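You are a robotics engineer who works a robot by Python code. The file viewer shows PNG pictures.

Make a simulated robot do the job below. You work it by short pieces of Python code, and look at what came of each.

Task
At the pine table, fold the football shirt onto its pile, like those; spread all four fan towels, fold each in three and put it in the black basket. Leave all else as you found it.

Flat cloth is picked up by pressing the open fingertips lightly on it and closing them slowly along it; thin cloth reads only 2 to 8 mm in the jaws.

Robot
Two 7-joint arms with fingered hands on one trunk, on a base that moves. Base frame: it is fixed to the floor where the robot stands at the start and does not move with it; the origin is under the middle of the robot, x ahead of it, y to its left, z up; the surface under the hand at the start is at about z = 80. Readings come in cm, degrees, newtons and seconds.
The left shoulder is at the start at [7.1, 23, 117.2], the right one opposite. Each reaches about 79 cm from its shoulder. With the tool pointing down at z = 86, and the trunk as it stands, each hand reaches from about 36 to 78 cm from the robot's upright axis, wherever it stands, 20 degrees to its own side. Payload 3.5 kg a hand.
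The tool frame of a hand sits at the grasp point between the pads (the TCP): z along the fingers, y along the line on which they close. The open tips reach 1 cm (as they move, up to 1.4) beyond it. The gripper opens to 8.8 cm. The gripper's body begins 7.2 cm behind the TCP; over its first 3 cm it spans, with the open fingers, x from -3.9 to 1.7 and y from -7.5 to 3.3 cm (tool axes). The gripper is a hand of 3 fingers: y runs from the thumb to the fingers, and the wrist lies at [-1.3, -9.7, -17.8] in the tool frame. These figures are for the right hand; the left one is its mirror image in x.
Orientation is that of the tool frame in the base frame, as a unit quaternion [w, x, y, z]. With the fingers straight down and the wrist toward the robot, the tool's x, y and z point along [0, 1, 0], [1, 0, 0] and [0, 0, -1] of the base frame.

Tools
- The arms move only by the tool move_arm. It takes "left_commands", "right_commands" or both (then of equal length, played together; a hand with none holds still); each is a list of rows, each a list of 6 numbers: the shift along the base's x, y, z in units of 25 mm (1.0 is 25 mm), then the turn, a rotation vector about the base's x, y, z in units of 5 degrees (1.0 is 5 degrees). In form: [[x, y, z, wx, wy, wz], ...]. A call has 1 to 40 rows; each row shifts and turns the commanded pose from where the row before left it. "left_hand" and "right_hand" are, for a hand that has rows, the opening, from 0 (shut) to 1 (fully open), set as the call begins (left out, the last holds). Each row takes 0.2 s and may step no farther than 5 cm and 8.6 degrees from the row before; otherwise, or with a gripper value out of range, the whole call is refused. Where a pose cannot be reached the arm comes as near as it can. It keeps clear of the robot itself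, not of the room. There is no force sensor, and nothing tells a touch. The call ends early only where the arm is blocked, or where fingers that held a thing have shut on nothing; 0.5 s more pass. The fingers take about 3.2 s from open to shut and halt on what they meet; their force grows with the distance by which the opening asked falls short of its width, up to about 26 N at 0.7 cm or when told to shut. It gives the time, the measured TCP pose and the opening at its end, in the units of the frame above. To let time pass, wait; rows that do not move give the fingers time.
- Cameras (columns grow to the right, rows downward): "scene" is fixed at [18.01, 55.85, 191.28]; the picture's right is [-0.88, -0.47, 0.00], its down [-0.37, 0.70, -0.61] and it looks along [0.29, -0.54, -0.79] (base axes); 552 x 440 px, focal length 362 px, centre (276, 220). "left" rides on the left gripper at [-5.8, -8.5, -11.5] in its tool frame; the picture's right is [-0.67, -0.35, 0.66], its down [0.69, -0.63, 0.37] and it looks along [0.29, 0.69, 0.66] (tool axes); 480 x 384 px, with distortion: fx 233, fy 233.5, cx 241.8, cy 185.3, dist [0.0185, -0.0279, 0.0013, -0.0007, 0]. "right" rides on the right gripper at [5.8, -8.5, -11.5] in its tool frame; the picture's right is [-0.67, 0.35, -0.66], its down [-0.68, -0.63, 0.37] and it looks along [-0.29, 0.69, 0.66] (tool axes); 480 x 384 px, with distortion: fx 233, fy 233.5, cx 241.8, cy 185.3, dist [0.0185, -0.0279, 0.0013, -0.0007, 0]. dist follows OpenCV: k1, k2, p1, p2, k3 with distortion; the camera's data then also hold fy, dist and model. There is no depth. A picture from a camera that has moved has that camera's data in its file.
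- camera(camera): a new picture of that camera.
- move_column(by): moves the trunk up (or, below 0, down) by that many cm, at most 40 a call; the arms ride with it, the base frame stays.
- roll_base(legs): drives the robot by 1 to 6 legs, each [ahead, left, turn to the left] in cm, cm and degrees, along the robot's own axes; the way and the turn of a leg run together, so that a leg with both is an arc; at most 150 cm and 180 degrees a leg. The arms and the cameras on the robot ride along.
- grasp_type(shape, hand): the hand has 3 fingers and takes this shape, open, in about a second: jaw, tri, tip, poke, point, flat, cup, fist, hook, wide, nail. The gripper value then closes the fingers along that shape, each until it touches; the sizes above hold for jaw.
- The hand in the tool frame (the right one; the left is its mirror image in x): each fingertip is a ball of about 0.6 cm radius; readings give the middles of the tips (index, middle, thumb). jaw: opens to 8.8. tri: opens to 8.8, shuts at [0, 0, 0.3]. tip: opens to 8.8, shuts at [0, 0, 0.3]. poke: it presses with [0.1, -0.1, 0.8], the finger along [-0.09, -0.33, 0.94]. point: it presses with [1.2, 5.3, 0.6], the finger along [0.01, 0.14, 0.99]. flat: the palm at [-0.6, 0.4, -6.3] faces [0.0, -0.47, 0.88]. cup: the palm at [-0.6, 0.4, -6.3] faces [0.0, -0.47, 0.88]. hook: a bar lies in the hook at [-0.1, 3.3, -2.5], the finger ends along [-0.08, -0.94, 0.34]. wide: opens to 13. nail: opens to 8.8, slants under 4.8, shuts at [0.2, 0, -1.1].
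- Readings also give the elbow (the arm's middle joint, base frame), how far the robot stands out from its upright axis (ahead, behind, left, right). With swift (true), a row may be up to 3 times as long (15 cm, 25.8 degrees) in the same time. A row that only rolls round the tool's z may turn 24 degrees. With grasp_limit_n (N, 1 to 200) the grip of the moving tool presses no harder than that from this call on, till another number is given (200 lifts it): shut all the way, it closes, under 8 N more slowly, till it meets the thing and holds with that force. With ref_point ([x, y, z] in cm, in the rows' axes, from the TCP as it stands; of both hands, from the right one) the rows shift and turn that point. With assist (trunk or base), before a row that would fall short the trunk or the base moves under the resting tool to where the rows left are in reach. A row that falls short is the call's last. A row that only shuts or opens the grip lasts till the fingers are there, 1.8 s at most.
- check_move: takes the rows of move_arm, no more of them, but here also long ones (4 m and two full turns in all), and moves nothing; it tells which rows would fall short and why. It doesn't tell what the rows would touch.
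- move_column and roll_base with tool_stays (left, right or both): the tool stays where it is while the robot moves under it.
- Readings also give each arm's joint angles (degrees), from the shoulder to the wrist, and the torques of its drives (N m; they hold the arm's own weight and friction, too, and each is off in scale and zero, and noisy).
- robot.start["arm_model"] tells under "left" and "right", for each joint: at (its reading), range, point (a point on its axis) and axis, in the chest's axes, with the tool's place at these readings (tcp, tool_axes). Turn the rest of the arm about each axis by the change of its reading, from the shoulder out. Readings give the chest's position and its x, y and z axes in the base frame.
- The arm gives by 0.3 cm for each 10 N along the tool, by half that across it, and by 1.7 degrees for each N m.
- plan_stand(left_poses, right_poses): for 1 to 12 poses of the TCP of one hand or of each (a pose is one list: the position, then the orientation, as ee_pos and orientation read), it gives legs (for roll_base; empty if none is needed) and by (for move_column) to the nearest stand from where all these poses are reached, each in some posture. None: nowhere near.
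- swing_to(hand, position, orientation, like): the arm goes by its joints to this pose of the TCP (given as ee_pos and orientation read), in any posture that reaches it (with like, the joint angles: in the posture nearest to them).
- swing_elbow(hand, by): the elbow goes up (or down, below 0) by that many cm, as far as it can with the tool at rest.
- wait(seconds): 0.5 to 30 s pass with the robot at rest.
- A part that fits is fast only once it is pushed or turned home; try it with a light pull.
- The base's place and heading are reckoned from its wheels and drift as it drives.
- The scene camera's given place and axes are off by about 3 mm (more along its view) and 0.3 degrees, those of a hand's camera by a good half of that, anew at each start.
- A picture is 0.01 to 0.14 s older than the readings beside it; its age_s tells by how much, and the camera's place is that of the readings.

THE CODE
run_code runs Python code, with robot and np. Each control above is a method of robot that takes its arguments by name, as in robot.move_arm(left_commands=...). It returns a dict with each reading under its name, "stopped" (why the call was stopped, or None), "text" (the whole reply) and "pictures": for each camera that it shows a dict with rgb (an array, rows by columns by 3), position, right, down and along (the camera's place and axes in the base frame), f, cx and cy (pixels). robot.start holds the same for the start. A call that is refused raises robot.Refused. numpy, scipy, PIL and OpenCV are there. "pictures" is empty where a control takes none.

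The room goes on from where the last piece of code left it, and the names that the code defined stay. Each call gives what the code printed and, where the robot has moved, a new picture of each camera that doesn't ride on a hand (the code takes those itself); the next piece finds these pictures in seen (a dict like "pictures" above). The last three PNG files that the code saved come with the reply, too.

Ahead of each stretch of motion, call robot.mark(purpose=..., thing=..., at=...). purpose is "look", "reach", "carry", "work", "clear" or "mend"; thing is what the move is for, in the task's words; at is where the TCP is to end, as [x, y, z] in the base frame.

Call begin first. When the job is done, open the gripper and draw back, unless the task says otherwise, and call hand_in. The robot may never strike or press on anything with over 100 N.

Request:
begin()

```text
The code runs in /workdir/runs/start0.
time_s: 0.0
left_ee_pos: [41.83, 15.6, 133.18]
left_orientation: [0.001, 0.707, 0.707, -0.001]
left_opening: 8.75
left_shape: jaw
left_fingertips: [[-0.54, 4.85, 0.21], [0.95, 4.9, 0.32], [0.03, -5.03, 0.09]]
left_joint angles: [136.7, 70.5, -69.2, 99.3, 147.2, -127.1, 106.6]
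left_joint torques: [8.94, -0.53, 3.81, -2.2, -0.29, -0.02, -0.01]
left_elbow: [23.0, 40.0, 136.5]
right_ee_pos: [31.2, -14.22, 131.42]
right_orientation: [-0.001, 0.706, 0.708, -0.001]
right_opening: 8.75
right_shape: jaw
right_fingertips: [[0.5, 4.9, 0.2], [-0.91, 5.03, 0.28], [-0.01, -5.02, 0.08]]
right_joint angles: [140.7, 74.6, -60.9, 116.4, -117.4, 135.8, -152.4]
right_joint torques: [6.35, -1.18, 2.52, -3.5, -0.33, -0.28, 0.03]
right_elbow: [20.4, -41.5, 137.1]
trunk travel left (down, up): [-22.3, 23.1]
robot x, y, heading: [0.07, -0.0, -0.0]
stands out: [48.0, 24.0, 47.0, 48.0]
chest position: [1.56, 0.0, 114.62]
chest axes: [[0.9895, 0.0, -0.1442], [0.0, 1.0, 0.0], [0.1442, 0.0, 0.9895]]
at 0 s; pictures: scene
```

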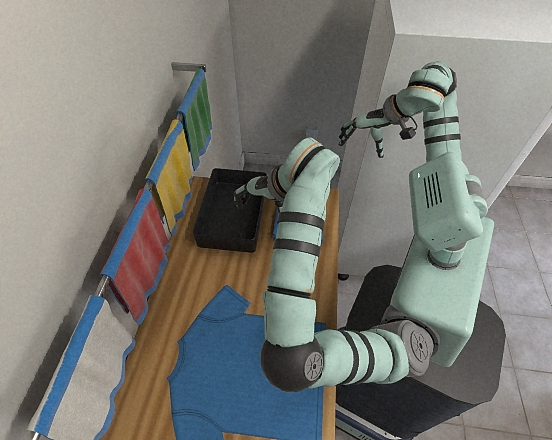

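```python
from PIL import Image
import cv2
def save(p, name, s=2):
    im=Image.fromarray(p['rgb']); im=im.resize((im.width*s, im.height*s), Image.LANCZOS); im.save(name)
P={}
for c in ['scene','left','right']:
    r=robot.camera(camera=c); p=r['pictures'][c]; P[c]=p
    save(p,c+'.png',2)
    print(c,{k:v for k,v in p.items() if k!='rgb'})
print(robot.start.keys())
print(robot.start['arm_model'])
print(robot.start['text'])
```

```text
scene {'position': array([ 18.01,  55.85, 191.28]), 'right': array([-0.8834, -0.4686,  0.    ]), 'down': array([-0.3711,  0.6996, -0.6106]), 'along': array([ 0.2861, -0.5395, -0.7919]), 'f': 361.6, 'cx': 276.0, 'cy': 220.0, 'age_s': 0.06}
left {'position': array([ 33.32,   9.73, 144.66]), 'right': array([-0.3475, -0.6708, -0.6552]), 'down': array([-0.6313,  0.6841, -0.3655]), 'along': array([ 0.6933,  0.2866, -0.6612]), 'f': 233.0, 'cx': 241.8, 'cy': 185.3, 'fy': 233.5, 'dist': array([ 0.0185, -0.0279,  0.0013, -0.0007,  0.    ]), 'model': 'radial', 'age_s': 0.034}
right {'position': array([ 22.66,  -8.45, 142.97]), 'right': array([ 0.3517, -0.6701,  0.6537]), 'down': array([-0.6286, -0.6865, -0.3655]), 'along': array([ 0.6936, -0.2824, -0.6626]), 'f': 233.0, 'cx': 241.8, 'cy': 185.3, 'fy': 233.5, 'dist': array([ 0.0185, -0.0279,  0.0013, -0.0007,  0.    ]), 'model': 'radial', 'age_s': 0.022}
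dict_keys(['stopped', 'text', 'time_s', 'left_ee_pos', 'left_orientation', 'left_opening', 'left_shape', 'left_fingertips', 'left_joint angles', 'left_joint torques', 'left_elbow', 'right_ee_pos', 'right_orientation', 'right_opening', 'right_shape', 'right_fingertips', 'right_joint angles', 'right_joint torques', 'right_elbow', 'trunk travel left (down, up)', 'robot x, y, heading', 'stands out', 'chest position', 'chest axes', 'pictures', 'arm_model'])
{'left': {'at': [136.75, 70.49, -69.22, 99.29, 147.19, -127.12, 106.65], 'range': [[-66.0, 170.0], [-23.0, 147.0], [-147.0, 147.0], [2.0, 144.0], [-164.0, 164.0], [-164.0, 164.0], [-172.0, 172.0]], 'point': [[3.71, 17.3, 0.09], [5.07, 23.02, 3.38], [8.75, 28.78, 9.29], [18.08, 40.0, 24.77], [21.05, 33.59, 31.26], [24.64, 16.88, 40.52], [28.56, 16.87, 36.66]], 'axis': [[0.0007, -0.9553, -0.2955], [-0.7299, -0.2025, 0.6529], [-0.4079, -0.6373, -0.6538], [0.877, -0.0745, -0.4746], [-0.1846, 0.8599, -0.476], [-0.9387, 0.2473, -0.2401], [-0.7122, 0.0004, 0.702]], 'slides': [False, False, False, False, False, False, False], 'tcp': [36.83, 15.6, 24.35], 'tool_axes': [[-0.0006, 1.0, -0.0011], [0.9892, 0.0007, 0.1464], [0.1464, -0.001, -0.9892]]}, 'right': {'at': [140.68, 74.62, -60.94, 116.44, -117.37, 135.77, -152.39], 'range': [[-66.0, 170.0], [-23.0, 147.0], [-147.0, 147.0], [2.0, 144.0], [-164.0, 164.0], [-164.0, 164.0], [-172.0, 172.0]], 'point': [[3.71, -17.3, 0.09], [4.96, -23.0, 3.47], [8.03, -29.16, 9.32], [15.45, -41.49, 24.99], [15.79, -33.76, 30.66], [14.41, -15.51, 37.23], [18.32, -15.51, 33.36]], 'axis': [[-0.0007, -0.9553, 0.2955], [0.775, -0.1873, -0.6035], [0.3395, -0.6821, 0.6477], [-0.9363, -0.1797, 0.3017], [-0.0711, 0.9384, 0.3381], [0.0728, 0.7678, -0.6365], [0.7112, 0.0012, -0.703]], 'slides': [False, False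, False, False, False, False, False], 'tcp': [26.57, -14.22, 21.04], 'tool_axes': [[-0.0011, 1.0, 0.0006], [0.9894, 0.001, 0.1449], [0.1449, 0.0008, -0.9895]]}}
time_s: 0.0
left_ee_pos: [41.83, 15.6, 133.18]
left_orientation: [0.001, 0.707, 0.707, -0.001]
left_opening: 8.75
left_shape: jaw
left_fingertips: [[-0.54, 4.85, 0.21], [0.95, 4.9, 0.32], [0.03, -5.03, 0.09]]
left_joint angles: [136.7, 70.5, -69.2, 99.3, 147.2, -127.1, 106.6]
left_joint torques: [8.94, -0.53, 3.81, -2.2, -0.29, -0.02, -0.01]
left_elbow: [23.0, 40.0, 136.5]
right_ee_pos: [31.2, -14.22, 131.42]
right_orientation: [-0.001, 0.706, 0.708, -0.001]
right_opening: 8.75
right_shape: jaw
right_fingertips: [[0.5, 4.9, 0.2], [-0.91, 5.03, 0.28], [-0.01, -5.02, 0.08]]
right_joint angles: [140.7, 74.6, -60.9, 116.4, -117.4, 135.8, -152.4]
right_joint torques: [6.35, -1.18, 2.52, -3.5, -0.33, -0.28, 0.03]
right_elbow: [20.4, -41.5, 137.1]
trunk travel left (down, up): [-22.3, 23.1]
robot x, y, heading: [0.07, -0.0, -0.0]
stands out: [48.0, 24.0, 47.0, 48.0]
chest position: [1.56, 0.0, 114.62]
chest axes: [[0.9895, 0.0, -0.1442], [0.0, 1.0, 0.0], [0.1442, 0.0, 0.9895]]
at 0 s; pictures: scene.png, left.png, right.png
```

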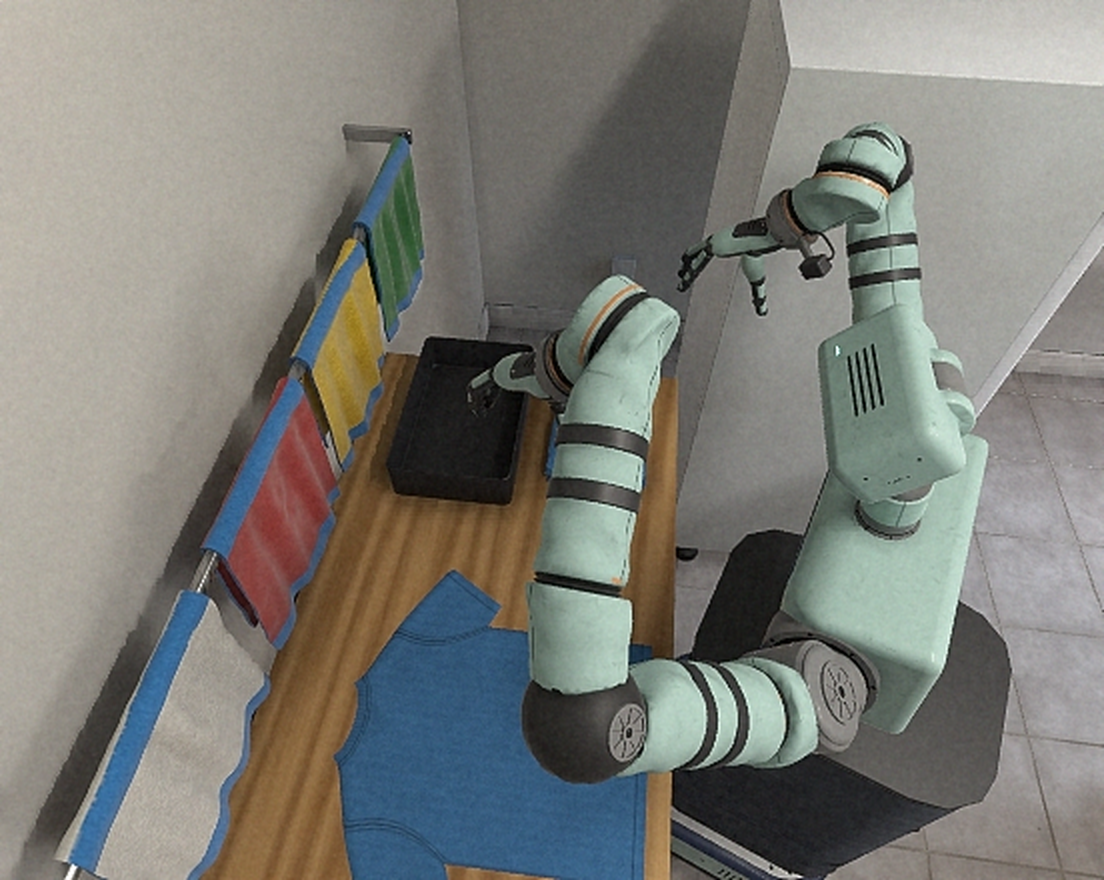

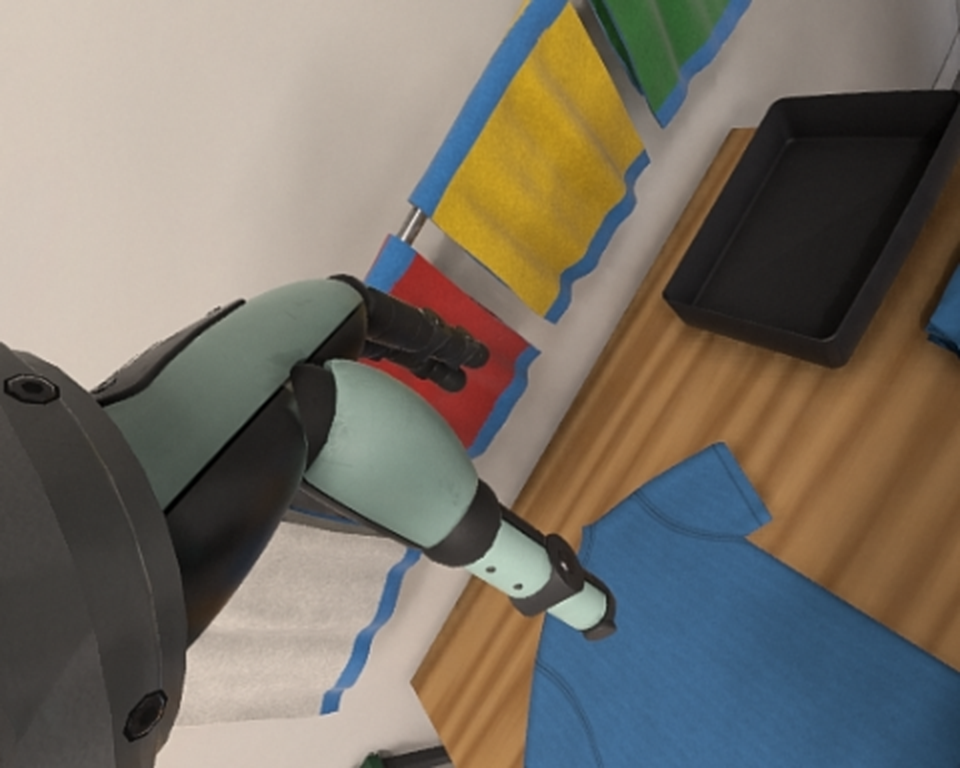

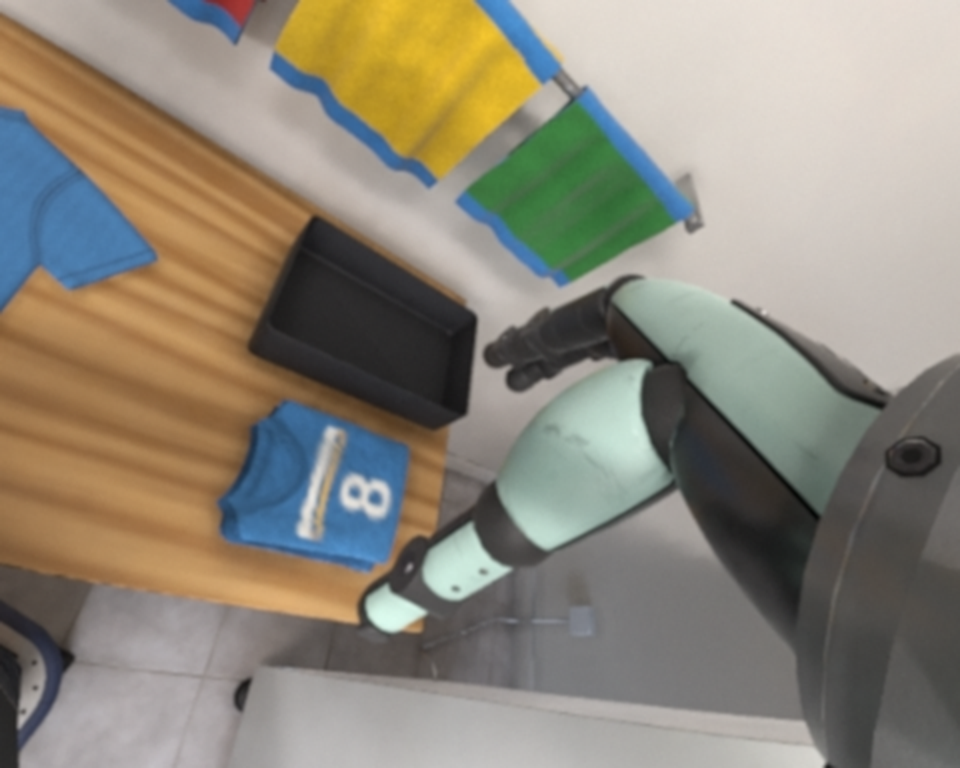

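```python
def proj(p, X):
    X=np.asarray(X,float); d=X-p['position']
    x=d@p['right']; y=d@p['down']; z=d@p['along']
    xn=x/z; yn=y/z
    if 'dist' in p:
        k1,k2,p1,p2,k3=p['dist']; r2=xn*xn+yn*yn
        r2c=np.minimum(r2,3.0)
        f=1+k1*r2c+k2*r2c**2+k3*r2c**3
        xd=xn*f+2*p1*xn*yn+p2*(r2+2*xn*xn); yd=yn*f+p1*(r2+2*yn*yn)+2*p2*xn*yn
        xn,yn=xd,yd
    u=p['f']*xn+p['cx']; v=p.get('fy',p['f'])*yn+p['cy']
    u=np.where(z>0,u,-1e4); v=np.where(z>0,v,-1e4)
    return np.stack([u,v],-1)
def ray(p,u,v):
    if 'dist' in p:
        K=np.array([[p['f'],0,p['cx']],[0,p['fy'],p['cy']],[0,0,1]])
        xn,yn=cv2.undistortPoints(np.array([[[u,v]]],float),K,np.array(p['dist'],float))[0,0]
    else:
        xn=(u-p['cx'])/p['f']; yn=(v-p['cy'])/p['f']
    d=xn*p['right']+yn*p['down']+p['along']
    return d/np.linalg.norm(d)
def onz(p,u,v,z):
    d=ray(p,u,v); return p['position']+d*(z-p['position'][2])/d[2]
def onx(p,u,v,x):
    d=ray(p,u,v); return p['position']+d*(x-p['position'][0])/d[0]
def tri(*obs):
    A=np.zeros((3,3));b=np.zeros(3)
    for p,u,v in obs:
        d=ray(p,u,v); M=np.eye(3)-np.outer(d,d); A+=M; b+=M@p['position']
    X=np.linalg.solve(A,b)
    res=[np.linalg.norm(np.cross(X-p['position'],ray(p,u,v))) for p,u,v in obs]
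    return X.round(2),np.round(res,2)
def rect(p,z=80,xr=(15,105),yr=(-85,75),s=7,grid=True,name=None):
    # picture: up = +x, left = +y
    ys=np.arange(yr[1],yr[0],-1/s); xs=np.arange(xr[1],xr[0],-1/s)
    Y,X=np.meshgrid(ys,xs); W=np.stack([X,Y,np.full_like(X,z)],-1)
    uv=proj(p,W).astype(np.float32)
    im=cv2.remap(p['rgb'],uv[...,0],uv[...,1],cv2.INTER_CUBIC)
    im=np.ascontiguousarray(im)
    if grid:
        ov=im.copy()
        for x in range(int(np.ceil(xr[0]/10))*10,int(xr[1])+1,10):
            r=int(round((xr[1]-x)*s)); cv2.line(ov,(0,r),(im.shape[1],r),(255,255,255),1)
        for y in range(int(np.ceil(yr[0]/10))*10,int(yr[1])+1,10):
            c=int(round((yr[1]-y)*s)); cv2.line(ov,(c,0),(c,im.shape[0]),(255,255,255),1)
        im=cv2.addWeighted(ov,0.35,im,0.65,0)
        for x in range(int(np.ceil(xr[0]/10))*10,int(xr[1])+1,10):
            r=int(round((xr[1]-x)*s)); cv2.putText(im,str(x),(2,r-2),0,0.45,(255,255,0),1)
        for y in range(int(np.ceil(yr[0]/10))*10,int(yr[1])+1,10):
            c=int(round((yr[1]-y)*s)); cv2.putText(im,str(y),(c+2,12),0,0.45,(255,255,0),1)
    if name: Image.fromarray(im).save(name)
    return im
P0=dict(P)
for c in P: rect(P[c],name='r_'+c+'.png')
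```

```text
at 0 s; pictures: r_scene.png, r_left.png, r_right.png
```

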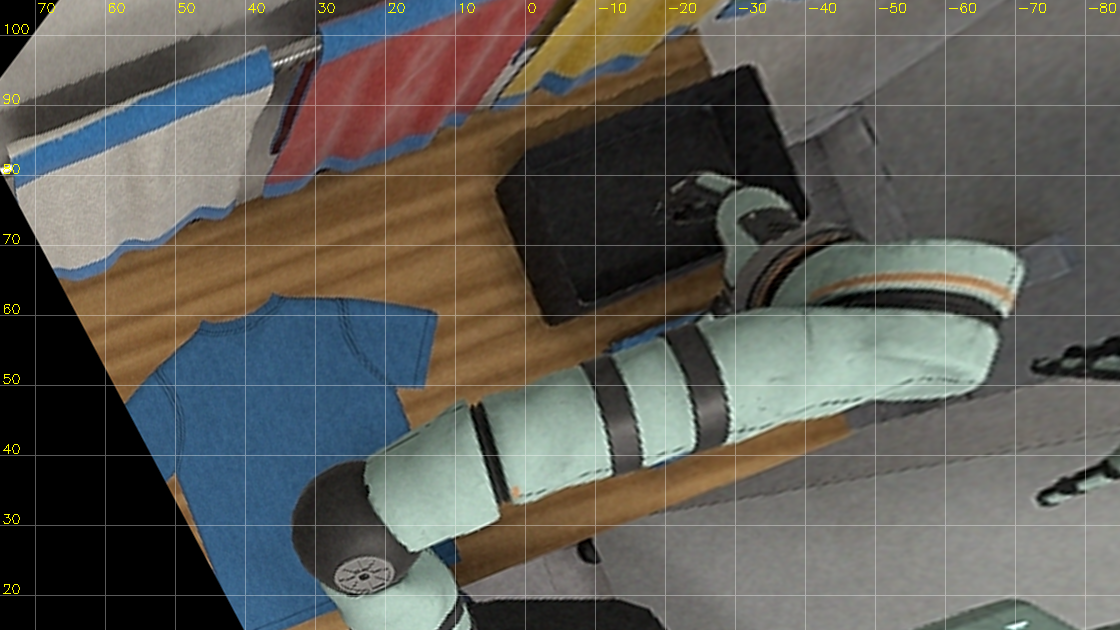

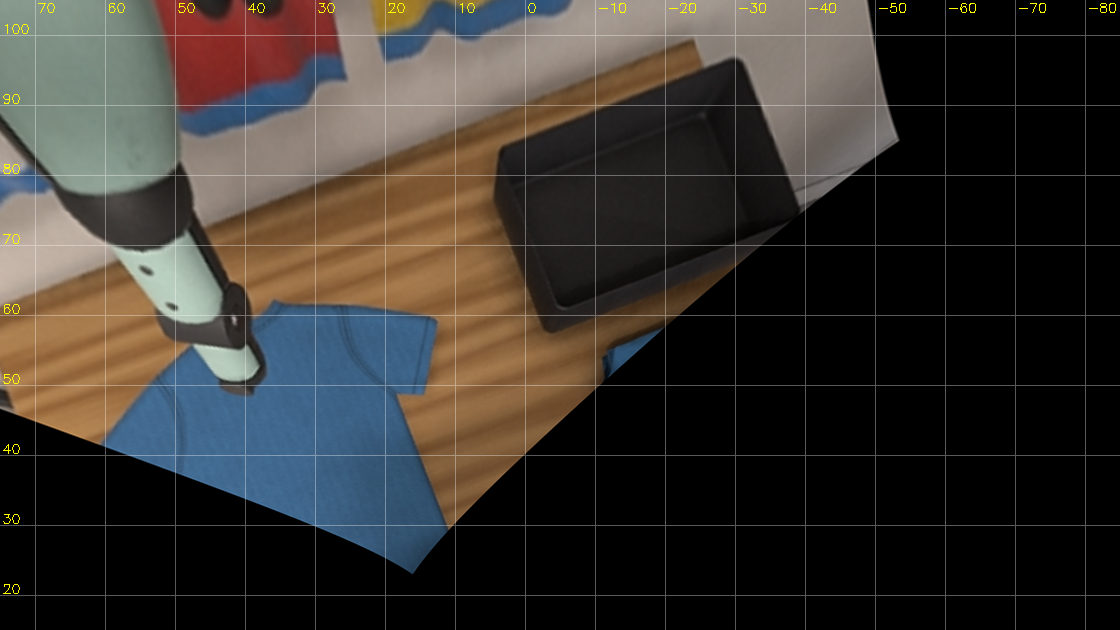

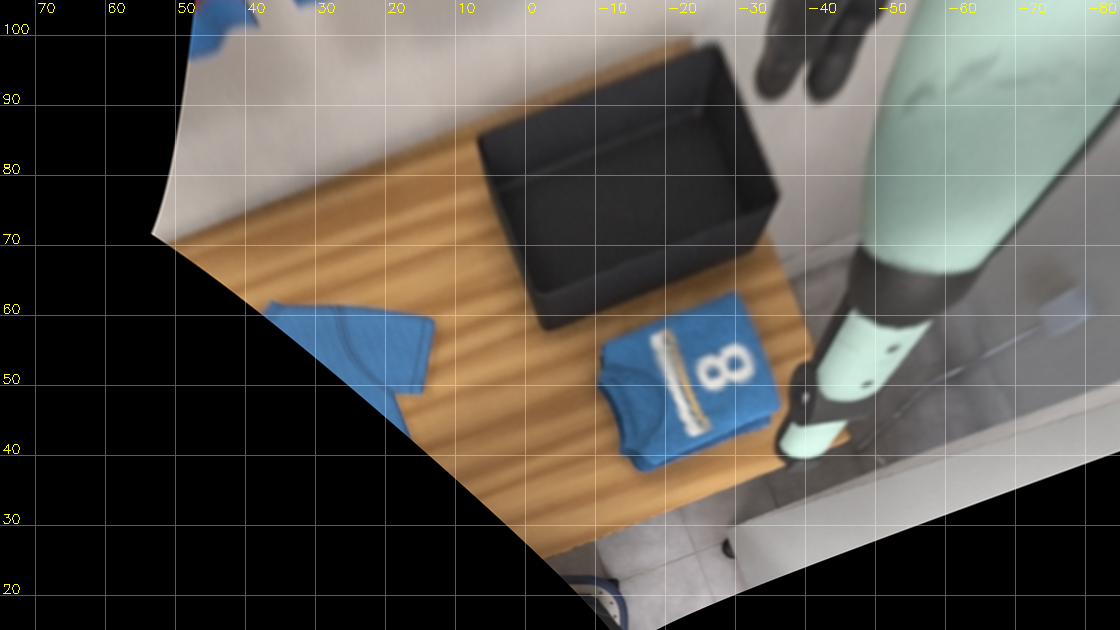

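```python
def zoom(p,box,s=5,name=None,ticks=True):
    u0,v0,u1,v1=box
    im=cv2.resize(p['rgb'][v0:v1,u0:u1],None,fx=s,fy=s,interpolation=cv2.INTER_CUBIC)
    im=np.ascontiguousarray(im)
    if ticks:
        for u in range((u0//10+1)*10,u1,10):
            c=int((u-u0+0.5)*s); cv2.line(im,(c,0),(c,8),(255,255,0),1)
            if u%20==0: cv2.putText(im,str(u),(c-12,20),0,0.4,(255,255,0),1)
        for v in range((v0//10+1)*10,v1,10):
            r=int((v-v0+0.5)*s); cv2.line(im,(0,r),(8,r),(255,255,0),1)
            if v%20==0: cv2.putText(im,str(v),(10,r+4),0,0.4,(255,255,0),1)
    if name: Image.fromarray(im).save(name)
    return im
h=lambda a:(a+0.5)/2-0.5
def T2(*o): return tri(*[(P0[c],h(u),h(v)) for c,u,v in o])
print('sleeve c1',T2(('left',722,442),('right',157,258),('scene',454,571)))
print('sleeve c2',T2(('left',772,520),('right',73,289),('scene',501,608)))
print('armpit',T2(('left',747,537),('right',39,265),('scene',489,626)))
print('neck',T2(('left',584,527),('right',22,111),('scene',356,683)))
print('yellow top left',T2(('left',412,200),('scene',293,357)))
print('yellow bottom left',T2(('left',556,323),('right',272,68),('scene',343,470)))
print('yellow bottom right',T2(('left',650,160),('right',432,187)))
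print('green bottom left',T2(('left',664,127),('right',458,201),('scene',390,340)))
print('green top right',T2(('right',690,212),('scene',406,138)))
print('red bottom right',T2(('left',540,351),('right',236,42)))
print('red top right',T2(('left',398,238),('scene',293,378)))
print('table corner',T2(('left',731,128),('right',465,300)))
print('basket rim near-left',T2(('left',839,366),('right',250,345),('scene',513,480)))
zoom(P0['right'],(90,180,230,300),8,'z1.png')
zoom(P0['scene'],(0,40,260,440),3,'z2.png')
zoom(P0['scene'],(240,240,520,440),4,'z3.png')
```

```text
sleeve c1 (array([59.36, 12.88, 80.23]), array([0.27, 0.27, 0.41]))
sleeve c2 (array([49.07, 14.73, 79.86]), array([0.45, 0.12, 0.34]))
armpit (array([48.91, 18.43, 80.15]), array([0.42, 0.3 , 0.54]))
neck (array([62.27, 36.05, 79.95]), array([0.37, 0.43, 0.57]))
yellow top left (array([ 75.69,  15.58, 126.48]), array([0.33, 0.33]))
yellow bottom left (array([ 73.22,  16.26, 104.4 ]), array([0.57, 0.4 , 0.71]))
yellow bottom right (array([ 79.5 ,  -4.42, 105.49]), array([0.18, 0.18]))
green bottom left (array([ 82.59,  -8.34, 105.32]), array([0.56, 0.23, 0.51]))
green top right (array([ 91.44, -31.08, 127.29]), array([0.59, 0.59]))
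red bottom right (array([ 69.57,  19.2 , 105.91]), array([0.06, 0.06]))
red top right (array([ 73.05,  18.55, 126.62]), array([0.49, 0.49]))
table corner (array([ 97.88, -23.07,  81.54]), array([0.08, 0.08]))
basket rim near-left (array([55.71, -2.86, 87.25]), array([1.2 , 1.13, 1.94]))
at 0 s; pictures: z1.png, z2.png, z3.png
```

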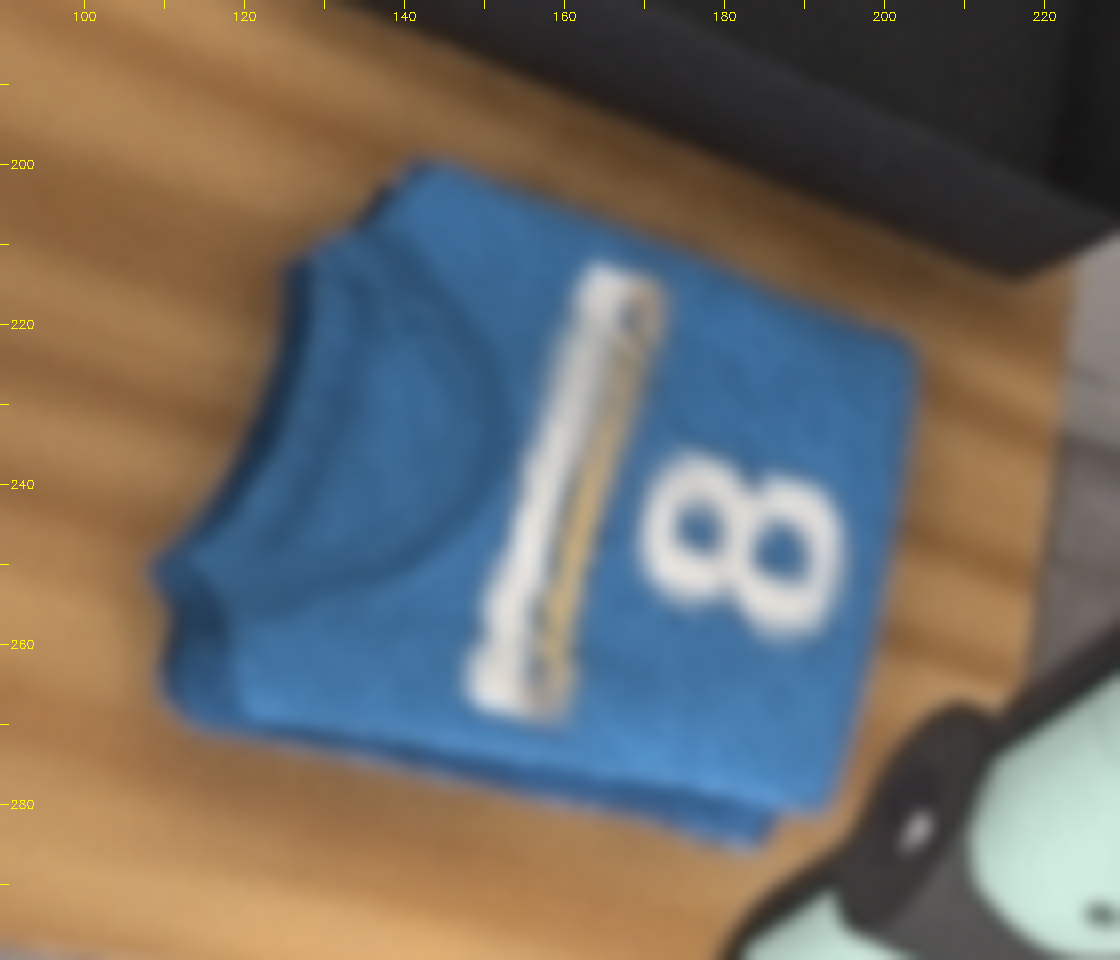

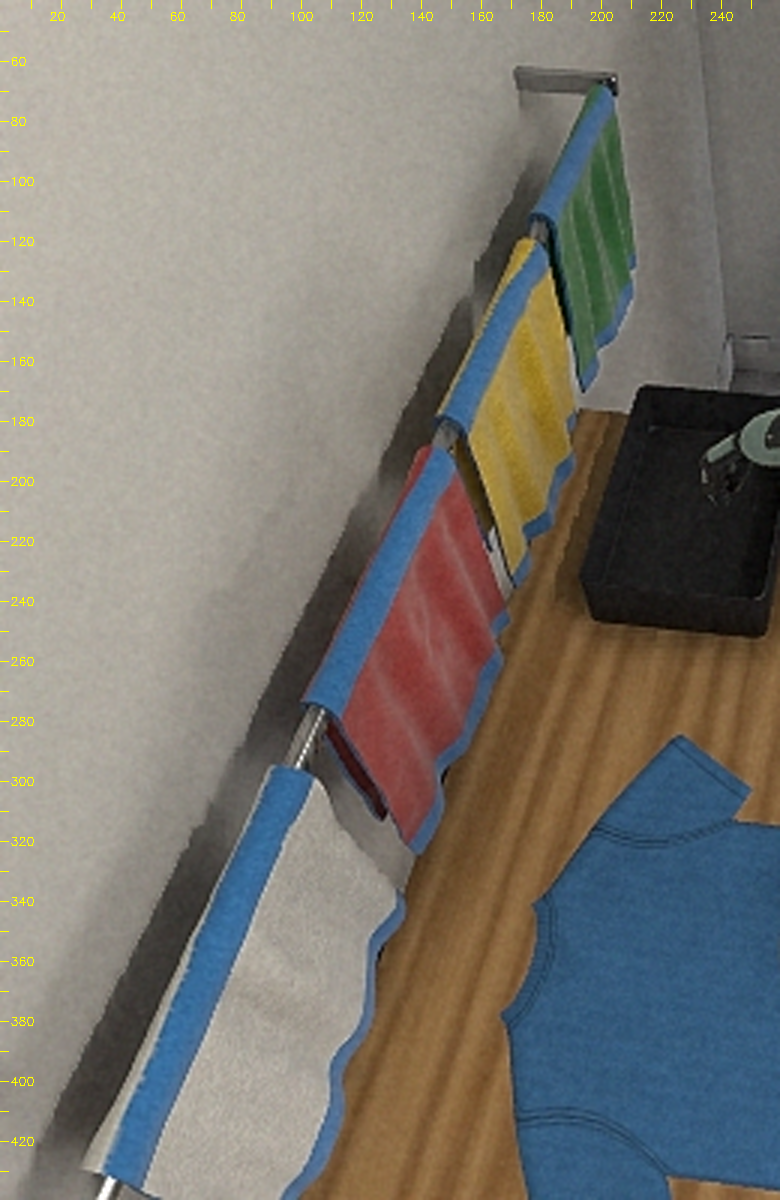

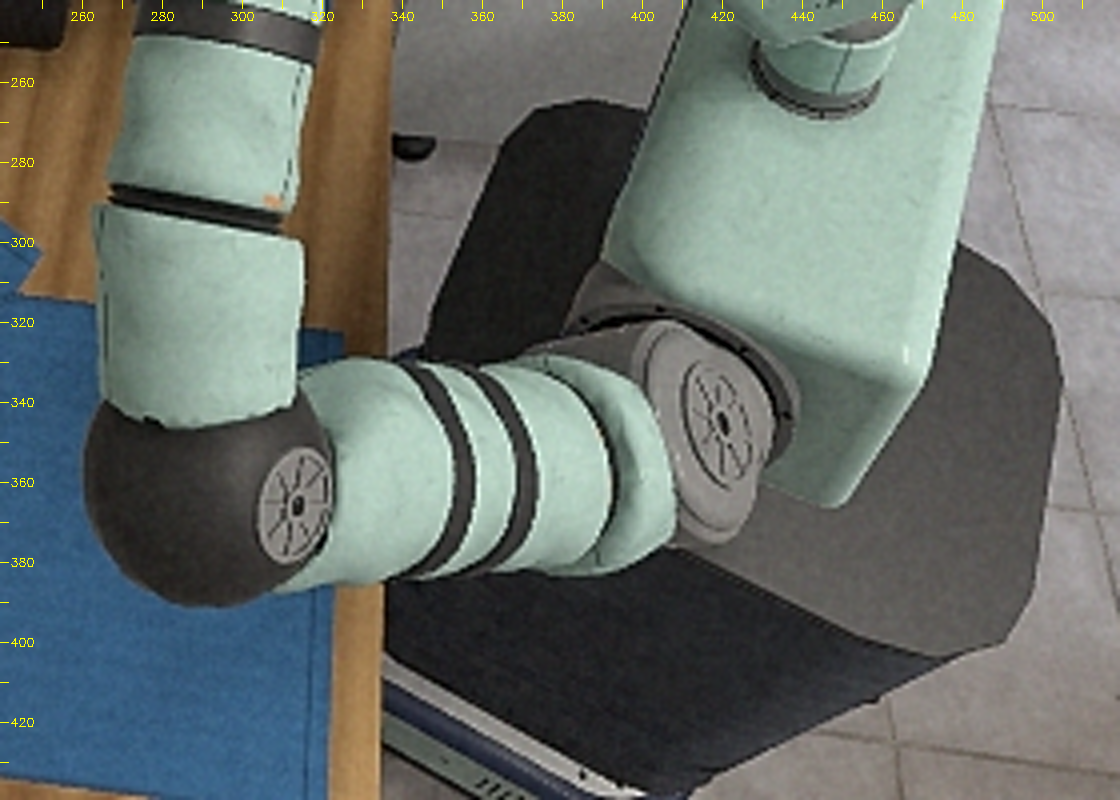

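```python
a=onz(P0['scene'],338.3,195,80); b=onz(P0['scene'],335.3,435,80); print(a,b, np.degrees(np.arctan2(a[0]-b[0],b[1]-a[1])))
a=onz(P0['right'],0,282.5,80); b=onz(P0['right'],175,310,80); print(a,b, np.degrees(np.arctan2(b[0]-a[0],a[1]-b[1])))
a=onz(P0['left'],365,64,80); b=onz(P0['left'],206,341,80); print(a,b, np.degrees(np.arctan2(a[0]-b[0],b[1]-a[1])))
TH=np.radians(21.3)
def Rz(a): return np.array([[np.cos(a),-np.sin(a),0],[np.sin(a),np.cos(a),0],[0,0,1]])
RT=Rz(TH)
def B(p): return RT@np.asarray(p,float)      # table axes -> base
def Tt(p): return RT.T@np.asarray(p,float)    # base -> table axes
def rectT(p,z=80,xr=(10,95),yr=(-75,70),s=8,grid=True,name=None,step=10):
    ys=np.arange(yr[1],yr[0],-1/s); xs=np.arange(xr[1],xr[0],-1/s)
    Y,X=np.meshgrid(ys,xs); W=np.stack([X,Y,np.full_like(X,z)],-1)@RT.T
    uv=proj(p,W).astype(np.float32)
    im=np.ascontiguousarray(cv2.remap(p['rgb'],uv[...,0],uv[...,1],cv2.INTER_CUBIC))
    if grid:
        ov=im.copy()
        X_=range(int(np.ceil(xr[0]/step))*step,int(xr[1])+1,step); Y_=range(int(np.ceil(yr[0]/step))*step,int(yr[1])+1,step)
        for x in X_:
            r=int(round((xr[1]-x)*s)); cv2.line(ov,(0,r),(im.shape[1],r),(255,255,255),1)
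        for y in Y_:
            c=int(round((yr[1]-y)*s)); cv2.line(ov,(c,0),(c,im.shape[0]),(255,255,255),1)
        im=cv2.addWeighted(ov,0.3,im,0.7,0)
        for x in X_:
            r=int(round((xr[1]-x)*s)); cv2.putText(im,str(x),(2,r-2),0,0.45,(255,255,0),1)
        for y in Y_:
            c=int(round((yr[1]-y)*s)); cv2.putText(im,str(y),(c+2,12),0,0.45,(255,255,0),1)
    if name: Image.fromarray(im).save(name)
    return im
for c in P0: rectT(P0[c],name='r_'+c+'.png')
```

```text
[ 41.69380372 -43.39461449  80.        ] [10.35782273 36.54335484 80.        ] 21.40536396172966
[24.96478016 -2.76031128 80.        ] [ 38.32922312 -35.9746912   80.        ] 21.91833472161973
[ 99.56630473 -23.83130797  80.        ] [59.68430353 77.5353525  80.        ] 21.47680881154692
at 0 s; pictures: r_scene.png, r_left.png, r_right.png
```

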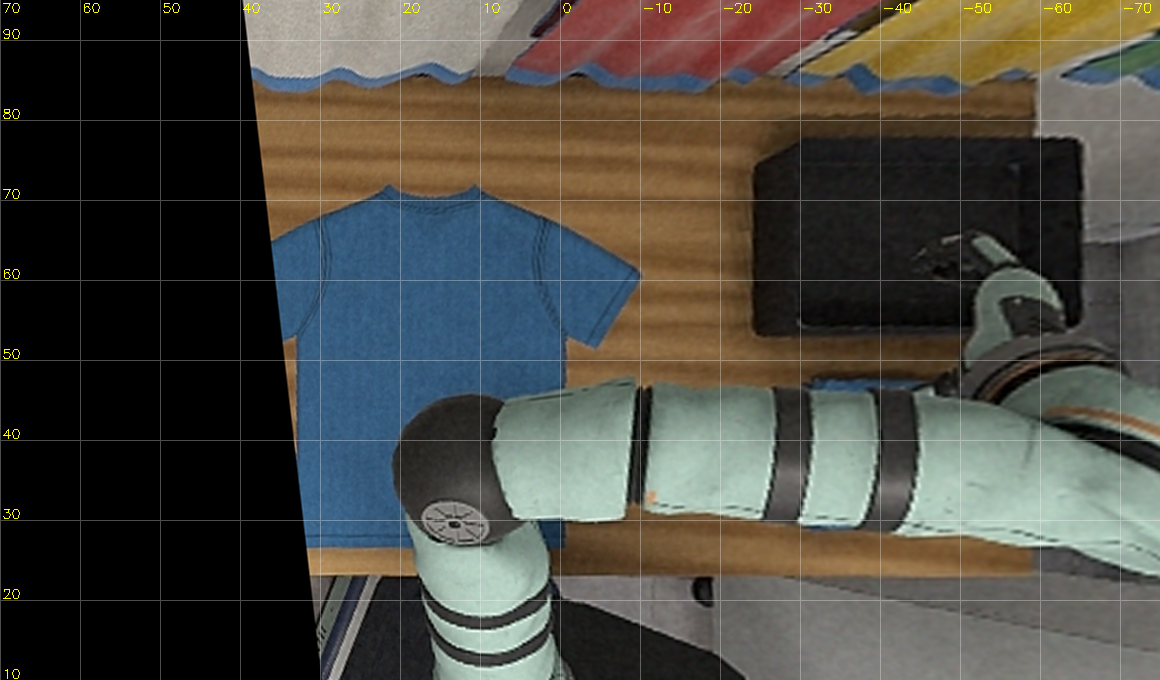

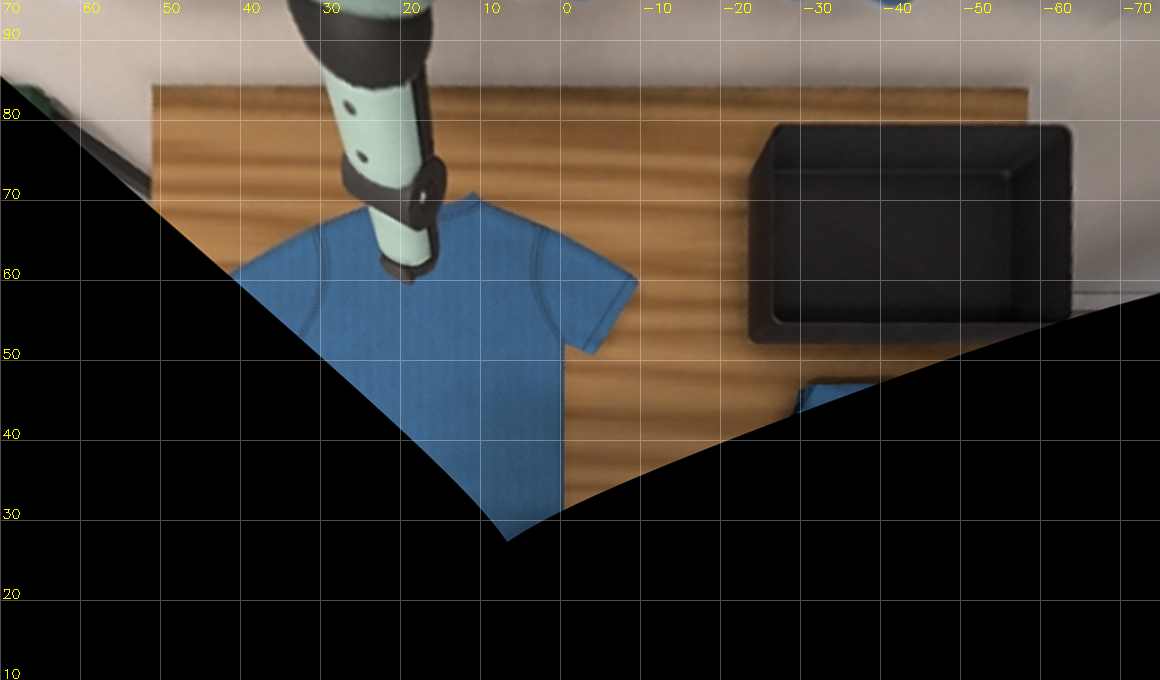

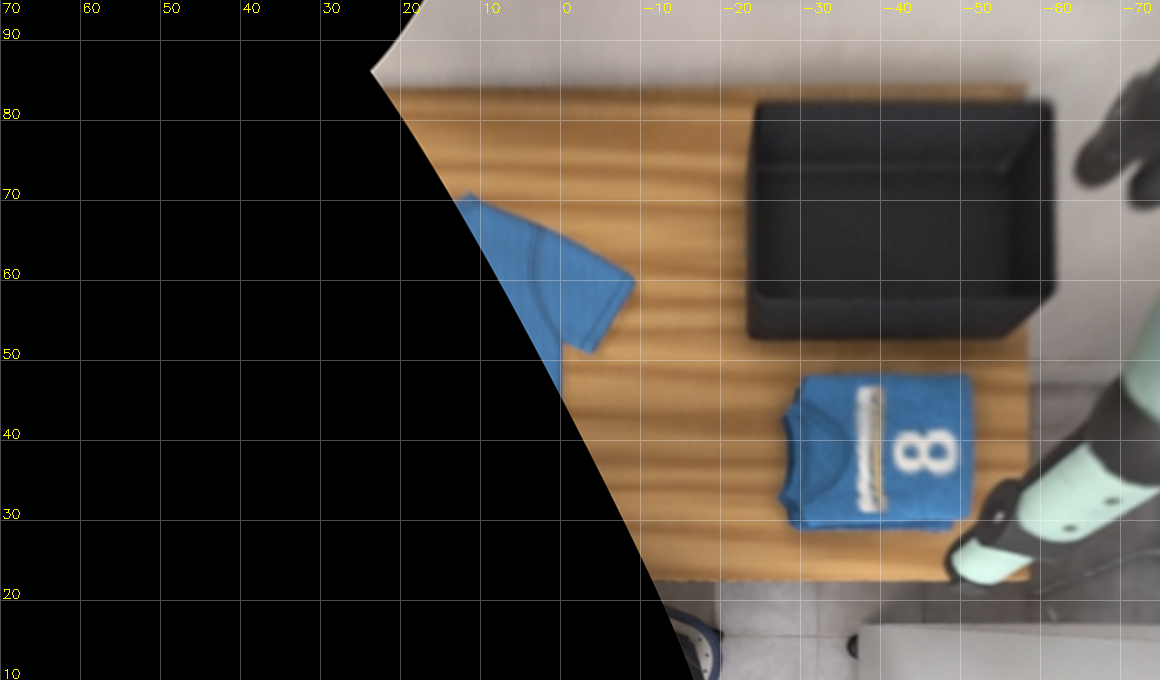

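```python
def rectV(p,u=75,zr=(85,135),yr=(-75,60),s=8,name=None,step=10):
    ys=np.arange(yr[1],yr[0],-1/s); zs=np.arange(zr[1],zr[0],-1/s)
    Y,Z=np.meshgrid(ys,zs); W=np.stack([np.full_like(Y,u),Y,Z],-1)@RT.T
    uv=proj(p,W).astype(np.float32)
    im=np.ascontiguousarray(cv2.remap(p['rgb'],uv[...,0],uv[...,1],cv2.INTER_CUBIC))
    ov=im.copy()
    X_=range(int(np.ceil(zr[0]/step))*step,int(zr[1])+1,step); Y_=range(int(np.ceil(yr[0]/step))*step,int(yr[1])+1,step)
    for x in X_:
        r=int(round((zr[1]-x)*s)); cv2.line(ov,(0,r),(im.shape[1],r),(255,255,255),1)
    for y in Y_:
        c=int(round((yr[1]-y)*s)); cv2.line(ov,(c,0),(c,im.shape[0]),(255,255,255),1)
    im=cv2.addWeighted(ov,0.3,im,0.7,0)
    for x in X_:
        r=int(round((zr[1]-x)*s)); cv2.putText(im,str(x),(2,r-2),0,0.45,(255,255,0),1)
    for y in Y_:
        c=int(round((yr[1]-y)*s)); cv2.putText(im,str(y),(c+2,12),0,0.45,(255,255,0),1)
    if name: Image.fromarray(im).save(name)
    return im
Image.fromarray(np.vstack([rectV(P0[c],u=74.5,zr=(95,135)) for c in P0])).save('v.png')
zoom(P0['left'],(160,0,400,240),4,'z1.png')
zoom(P0['scene'],(80,160,200,340),6,'z2.png')
for q in [(75.69,15.58,126.48),(73.22,16.26,104.4),(79.5,-4.42,105.49),(82.59,-8.34,105.32),(91.44,-31.08,127.29),(69.57,19.2,105.91),(73.05,18.55,126.62)]: print(Tt(q).round(1))
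```

```text
[ 76.2 -13.  126.5]
[ 74.1 -11.4 104.4]
[ 72.5 -33.  105.5]
[ 73.9 -37.8 105.3]
[ 73.9 -62.2 127.3]
[ 71.8  -7.4 105.9]
[ 74.8  -9.3 126.6]
at 0 s; pictures: v.png, z1.png, z2.png
```

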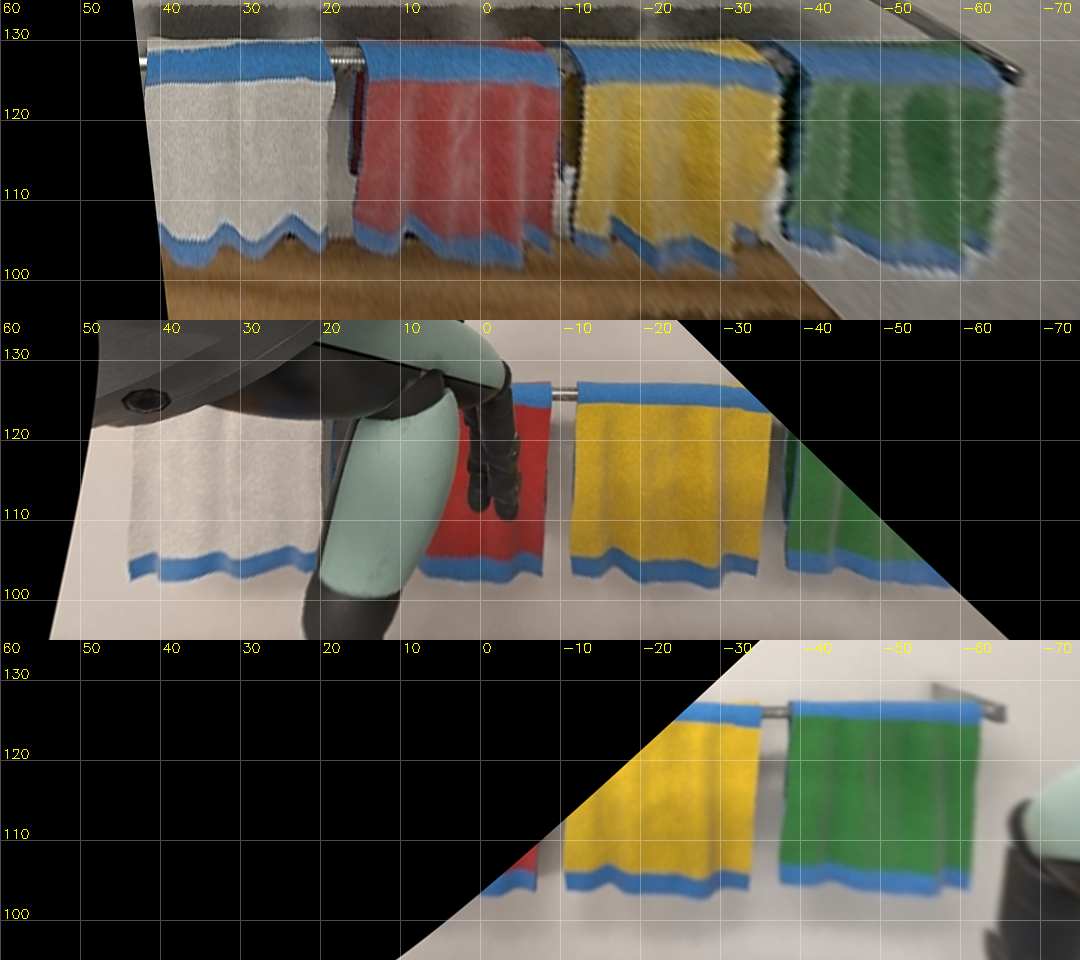

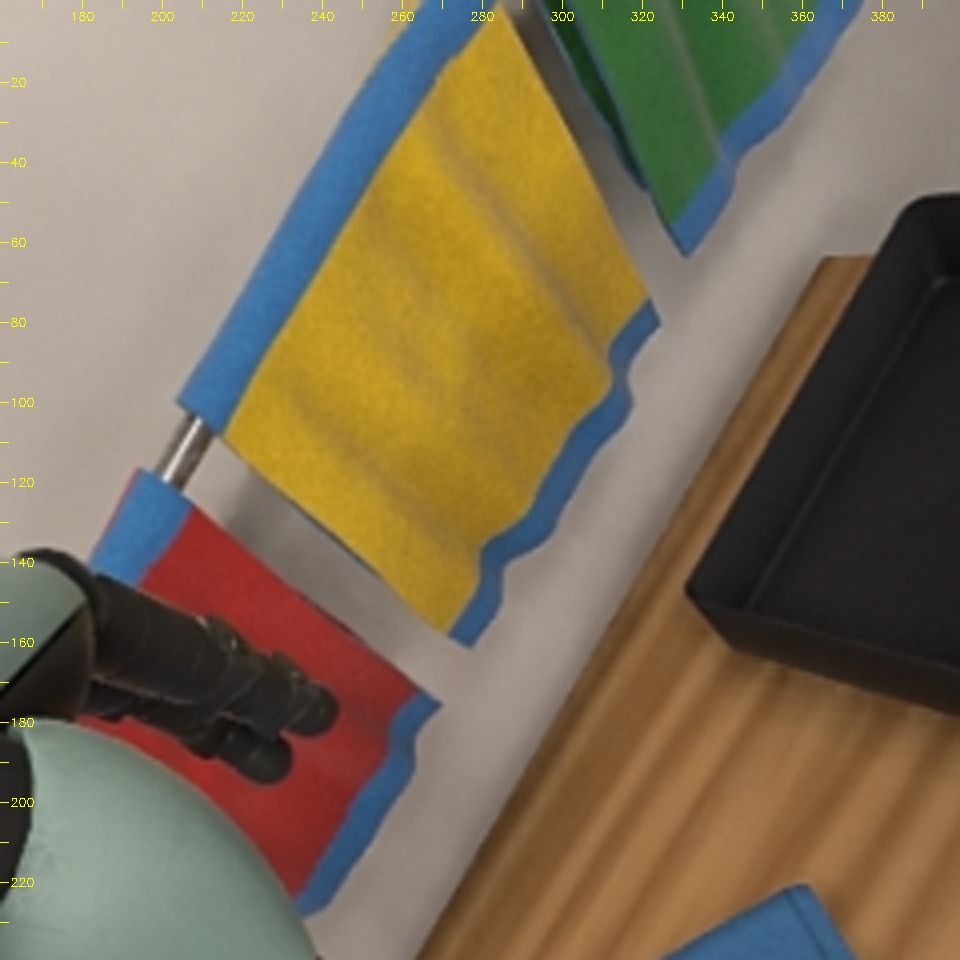

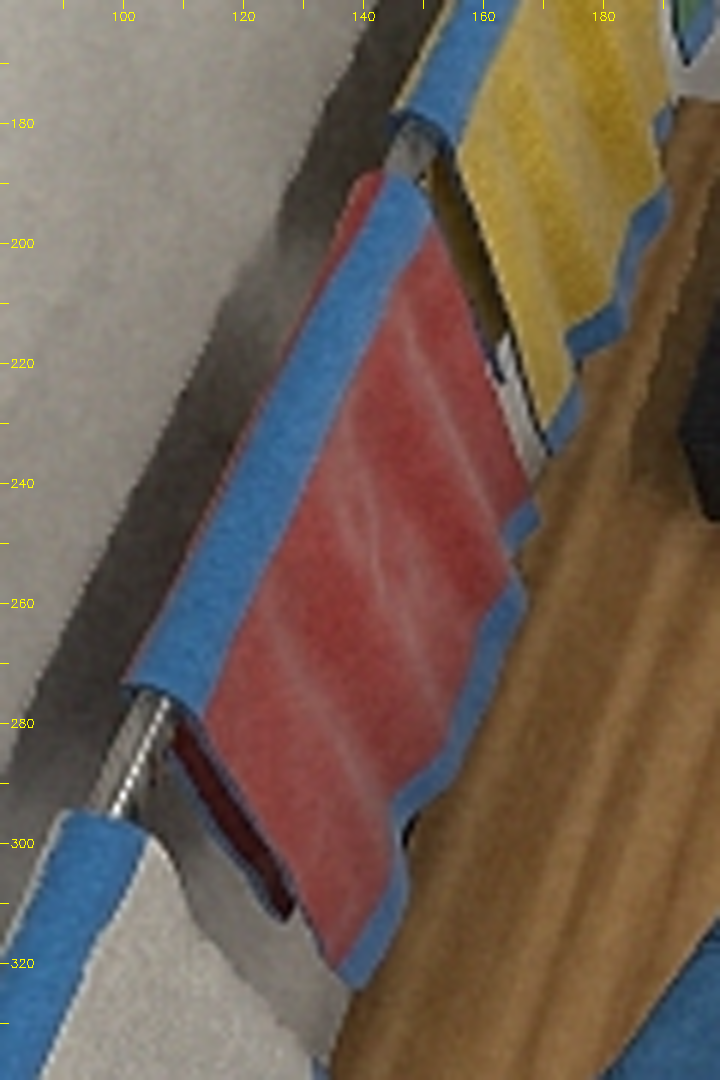

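```python
X,r=T2(('right',243,695),('scene',686,553)); print('foot',X,r,Tt(X))
for z in [0,3,5,10]: print(z,Tt(onz(P0['right'],130,334,z)).round(1), Tt(onz(P0['scene'],343,276,z)).round(1))
zoom(P0['scene'],(300,0,552,300),4,'z1.png')
zoom(P0['right'],(0,260,480,384),2,'z2.png')
zoom(P0['left'],(140,300,300,384),6,'z3.png')
```

```text
foot [ 31.68 -54.97   1.26] [0.32 0.32] [  9.54805795 -62.72286576   1.26      ]
0 [ 14.9 -65.4   0. ] [  9.5 -63.7   0. ]
3 [ 15.  -64.4   3. ] [ 10. -62.   3.]
5 [ 15.  -63.7   5. ] [ 10.2 -60.9   5. ]
10 [ 15.2 -62.   10. ] [ 11. -58.  10.]
at 0 s; pictures: z1.png, z2.png, z3.png
```

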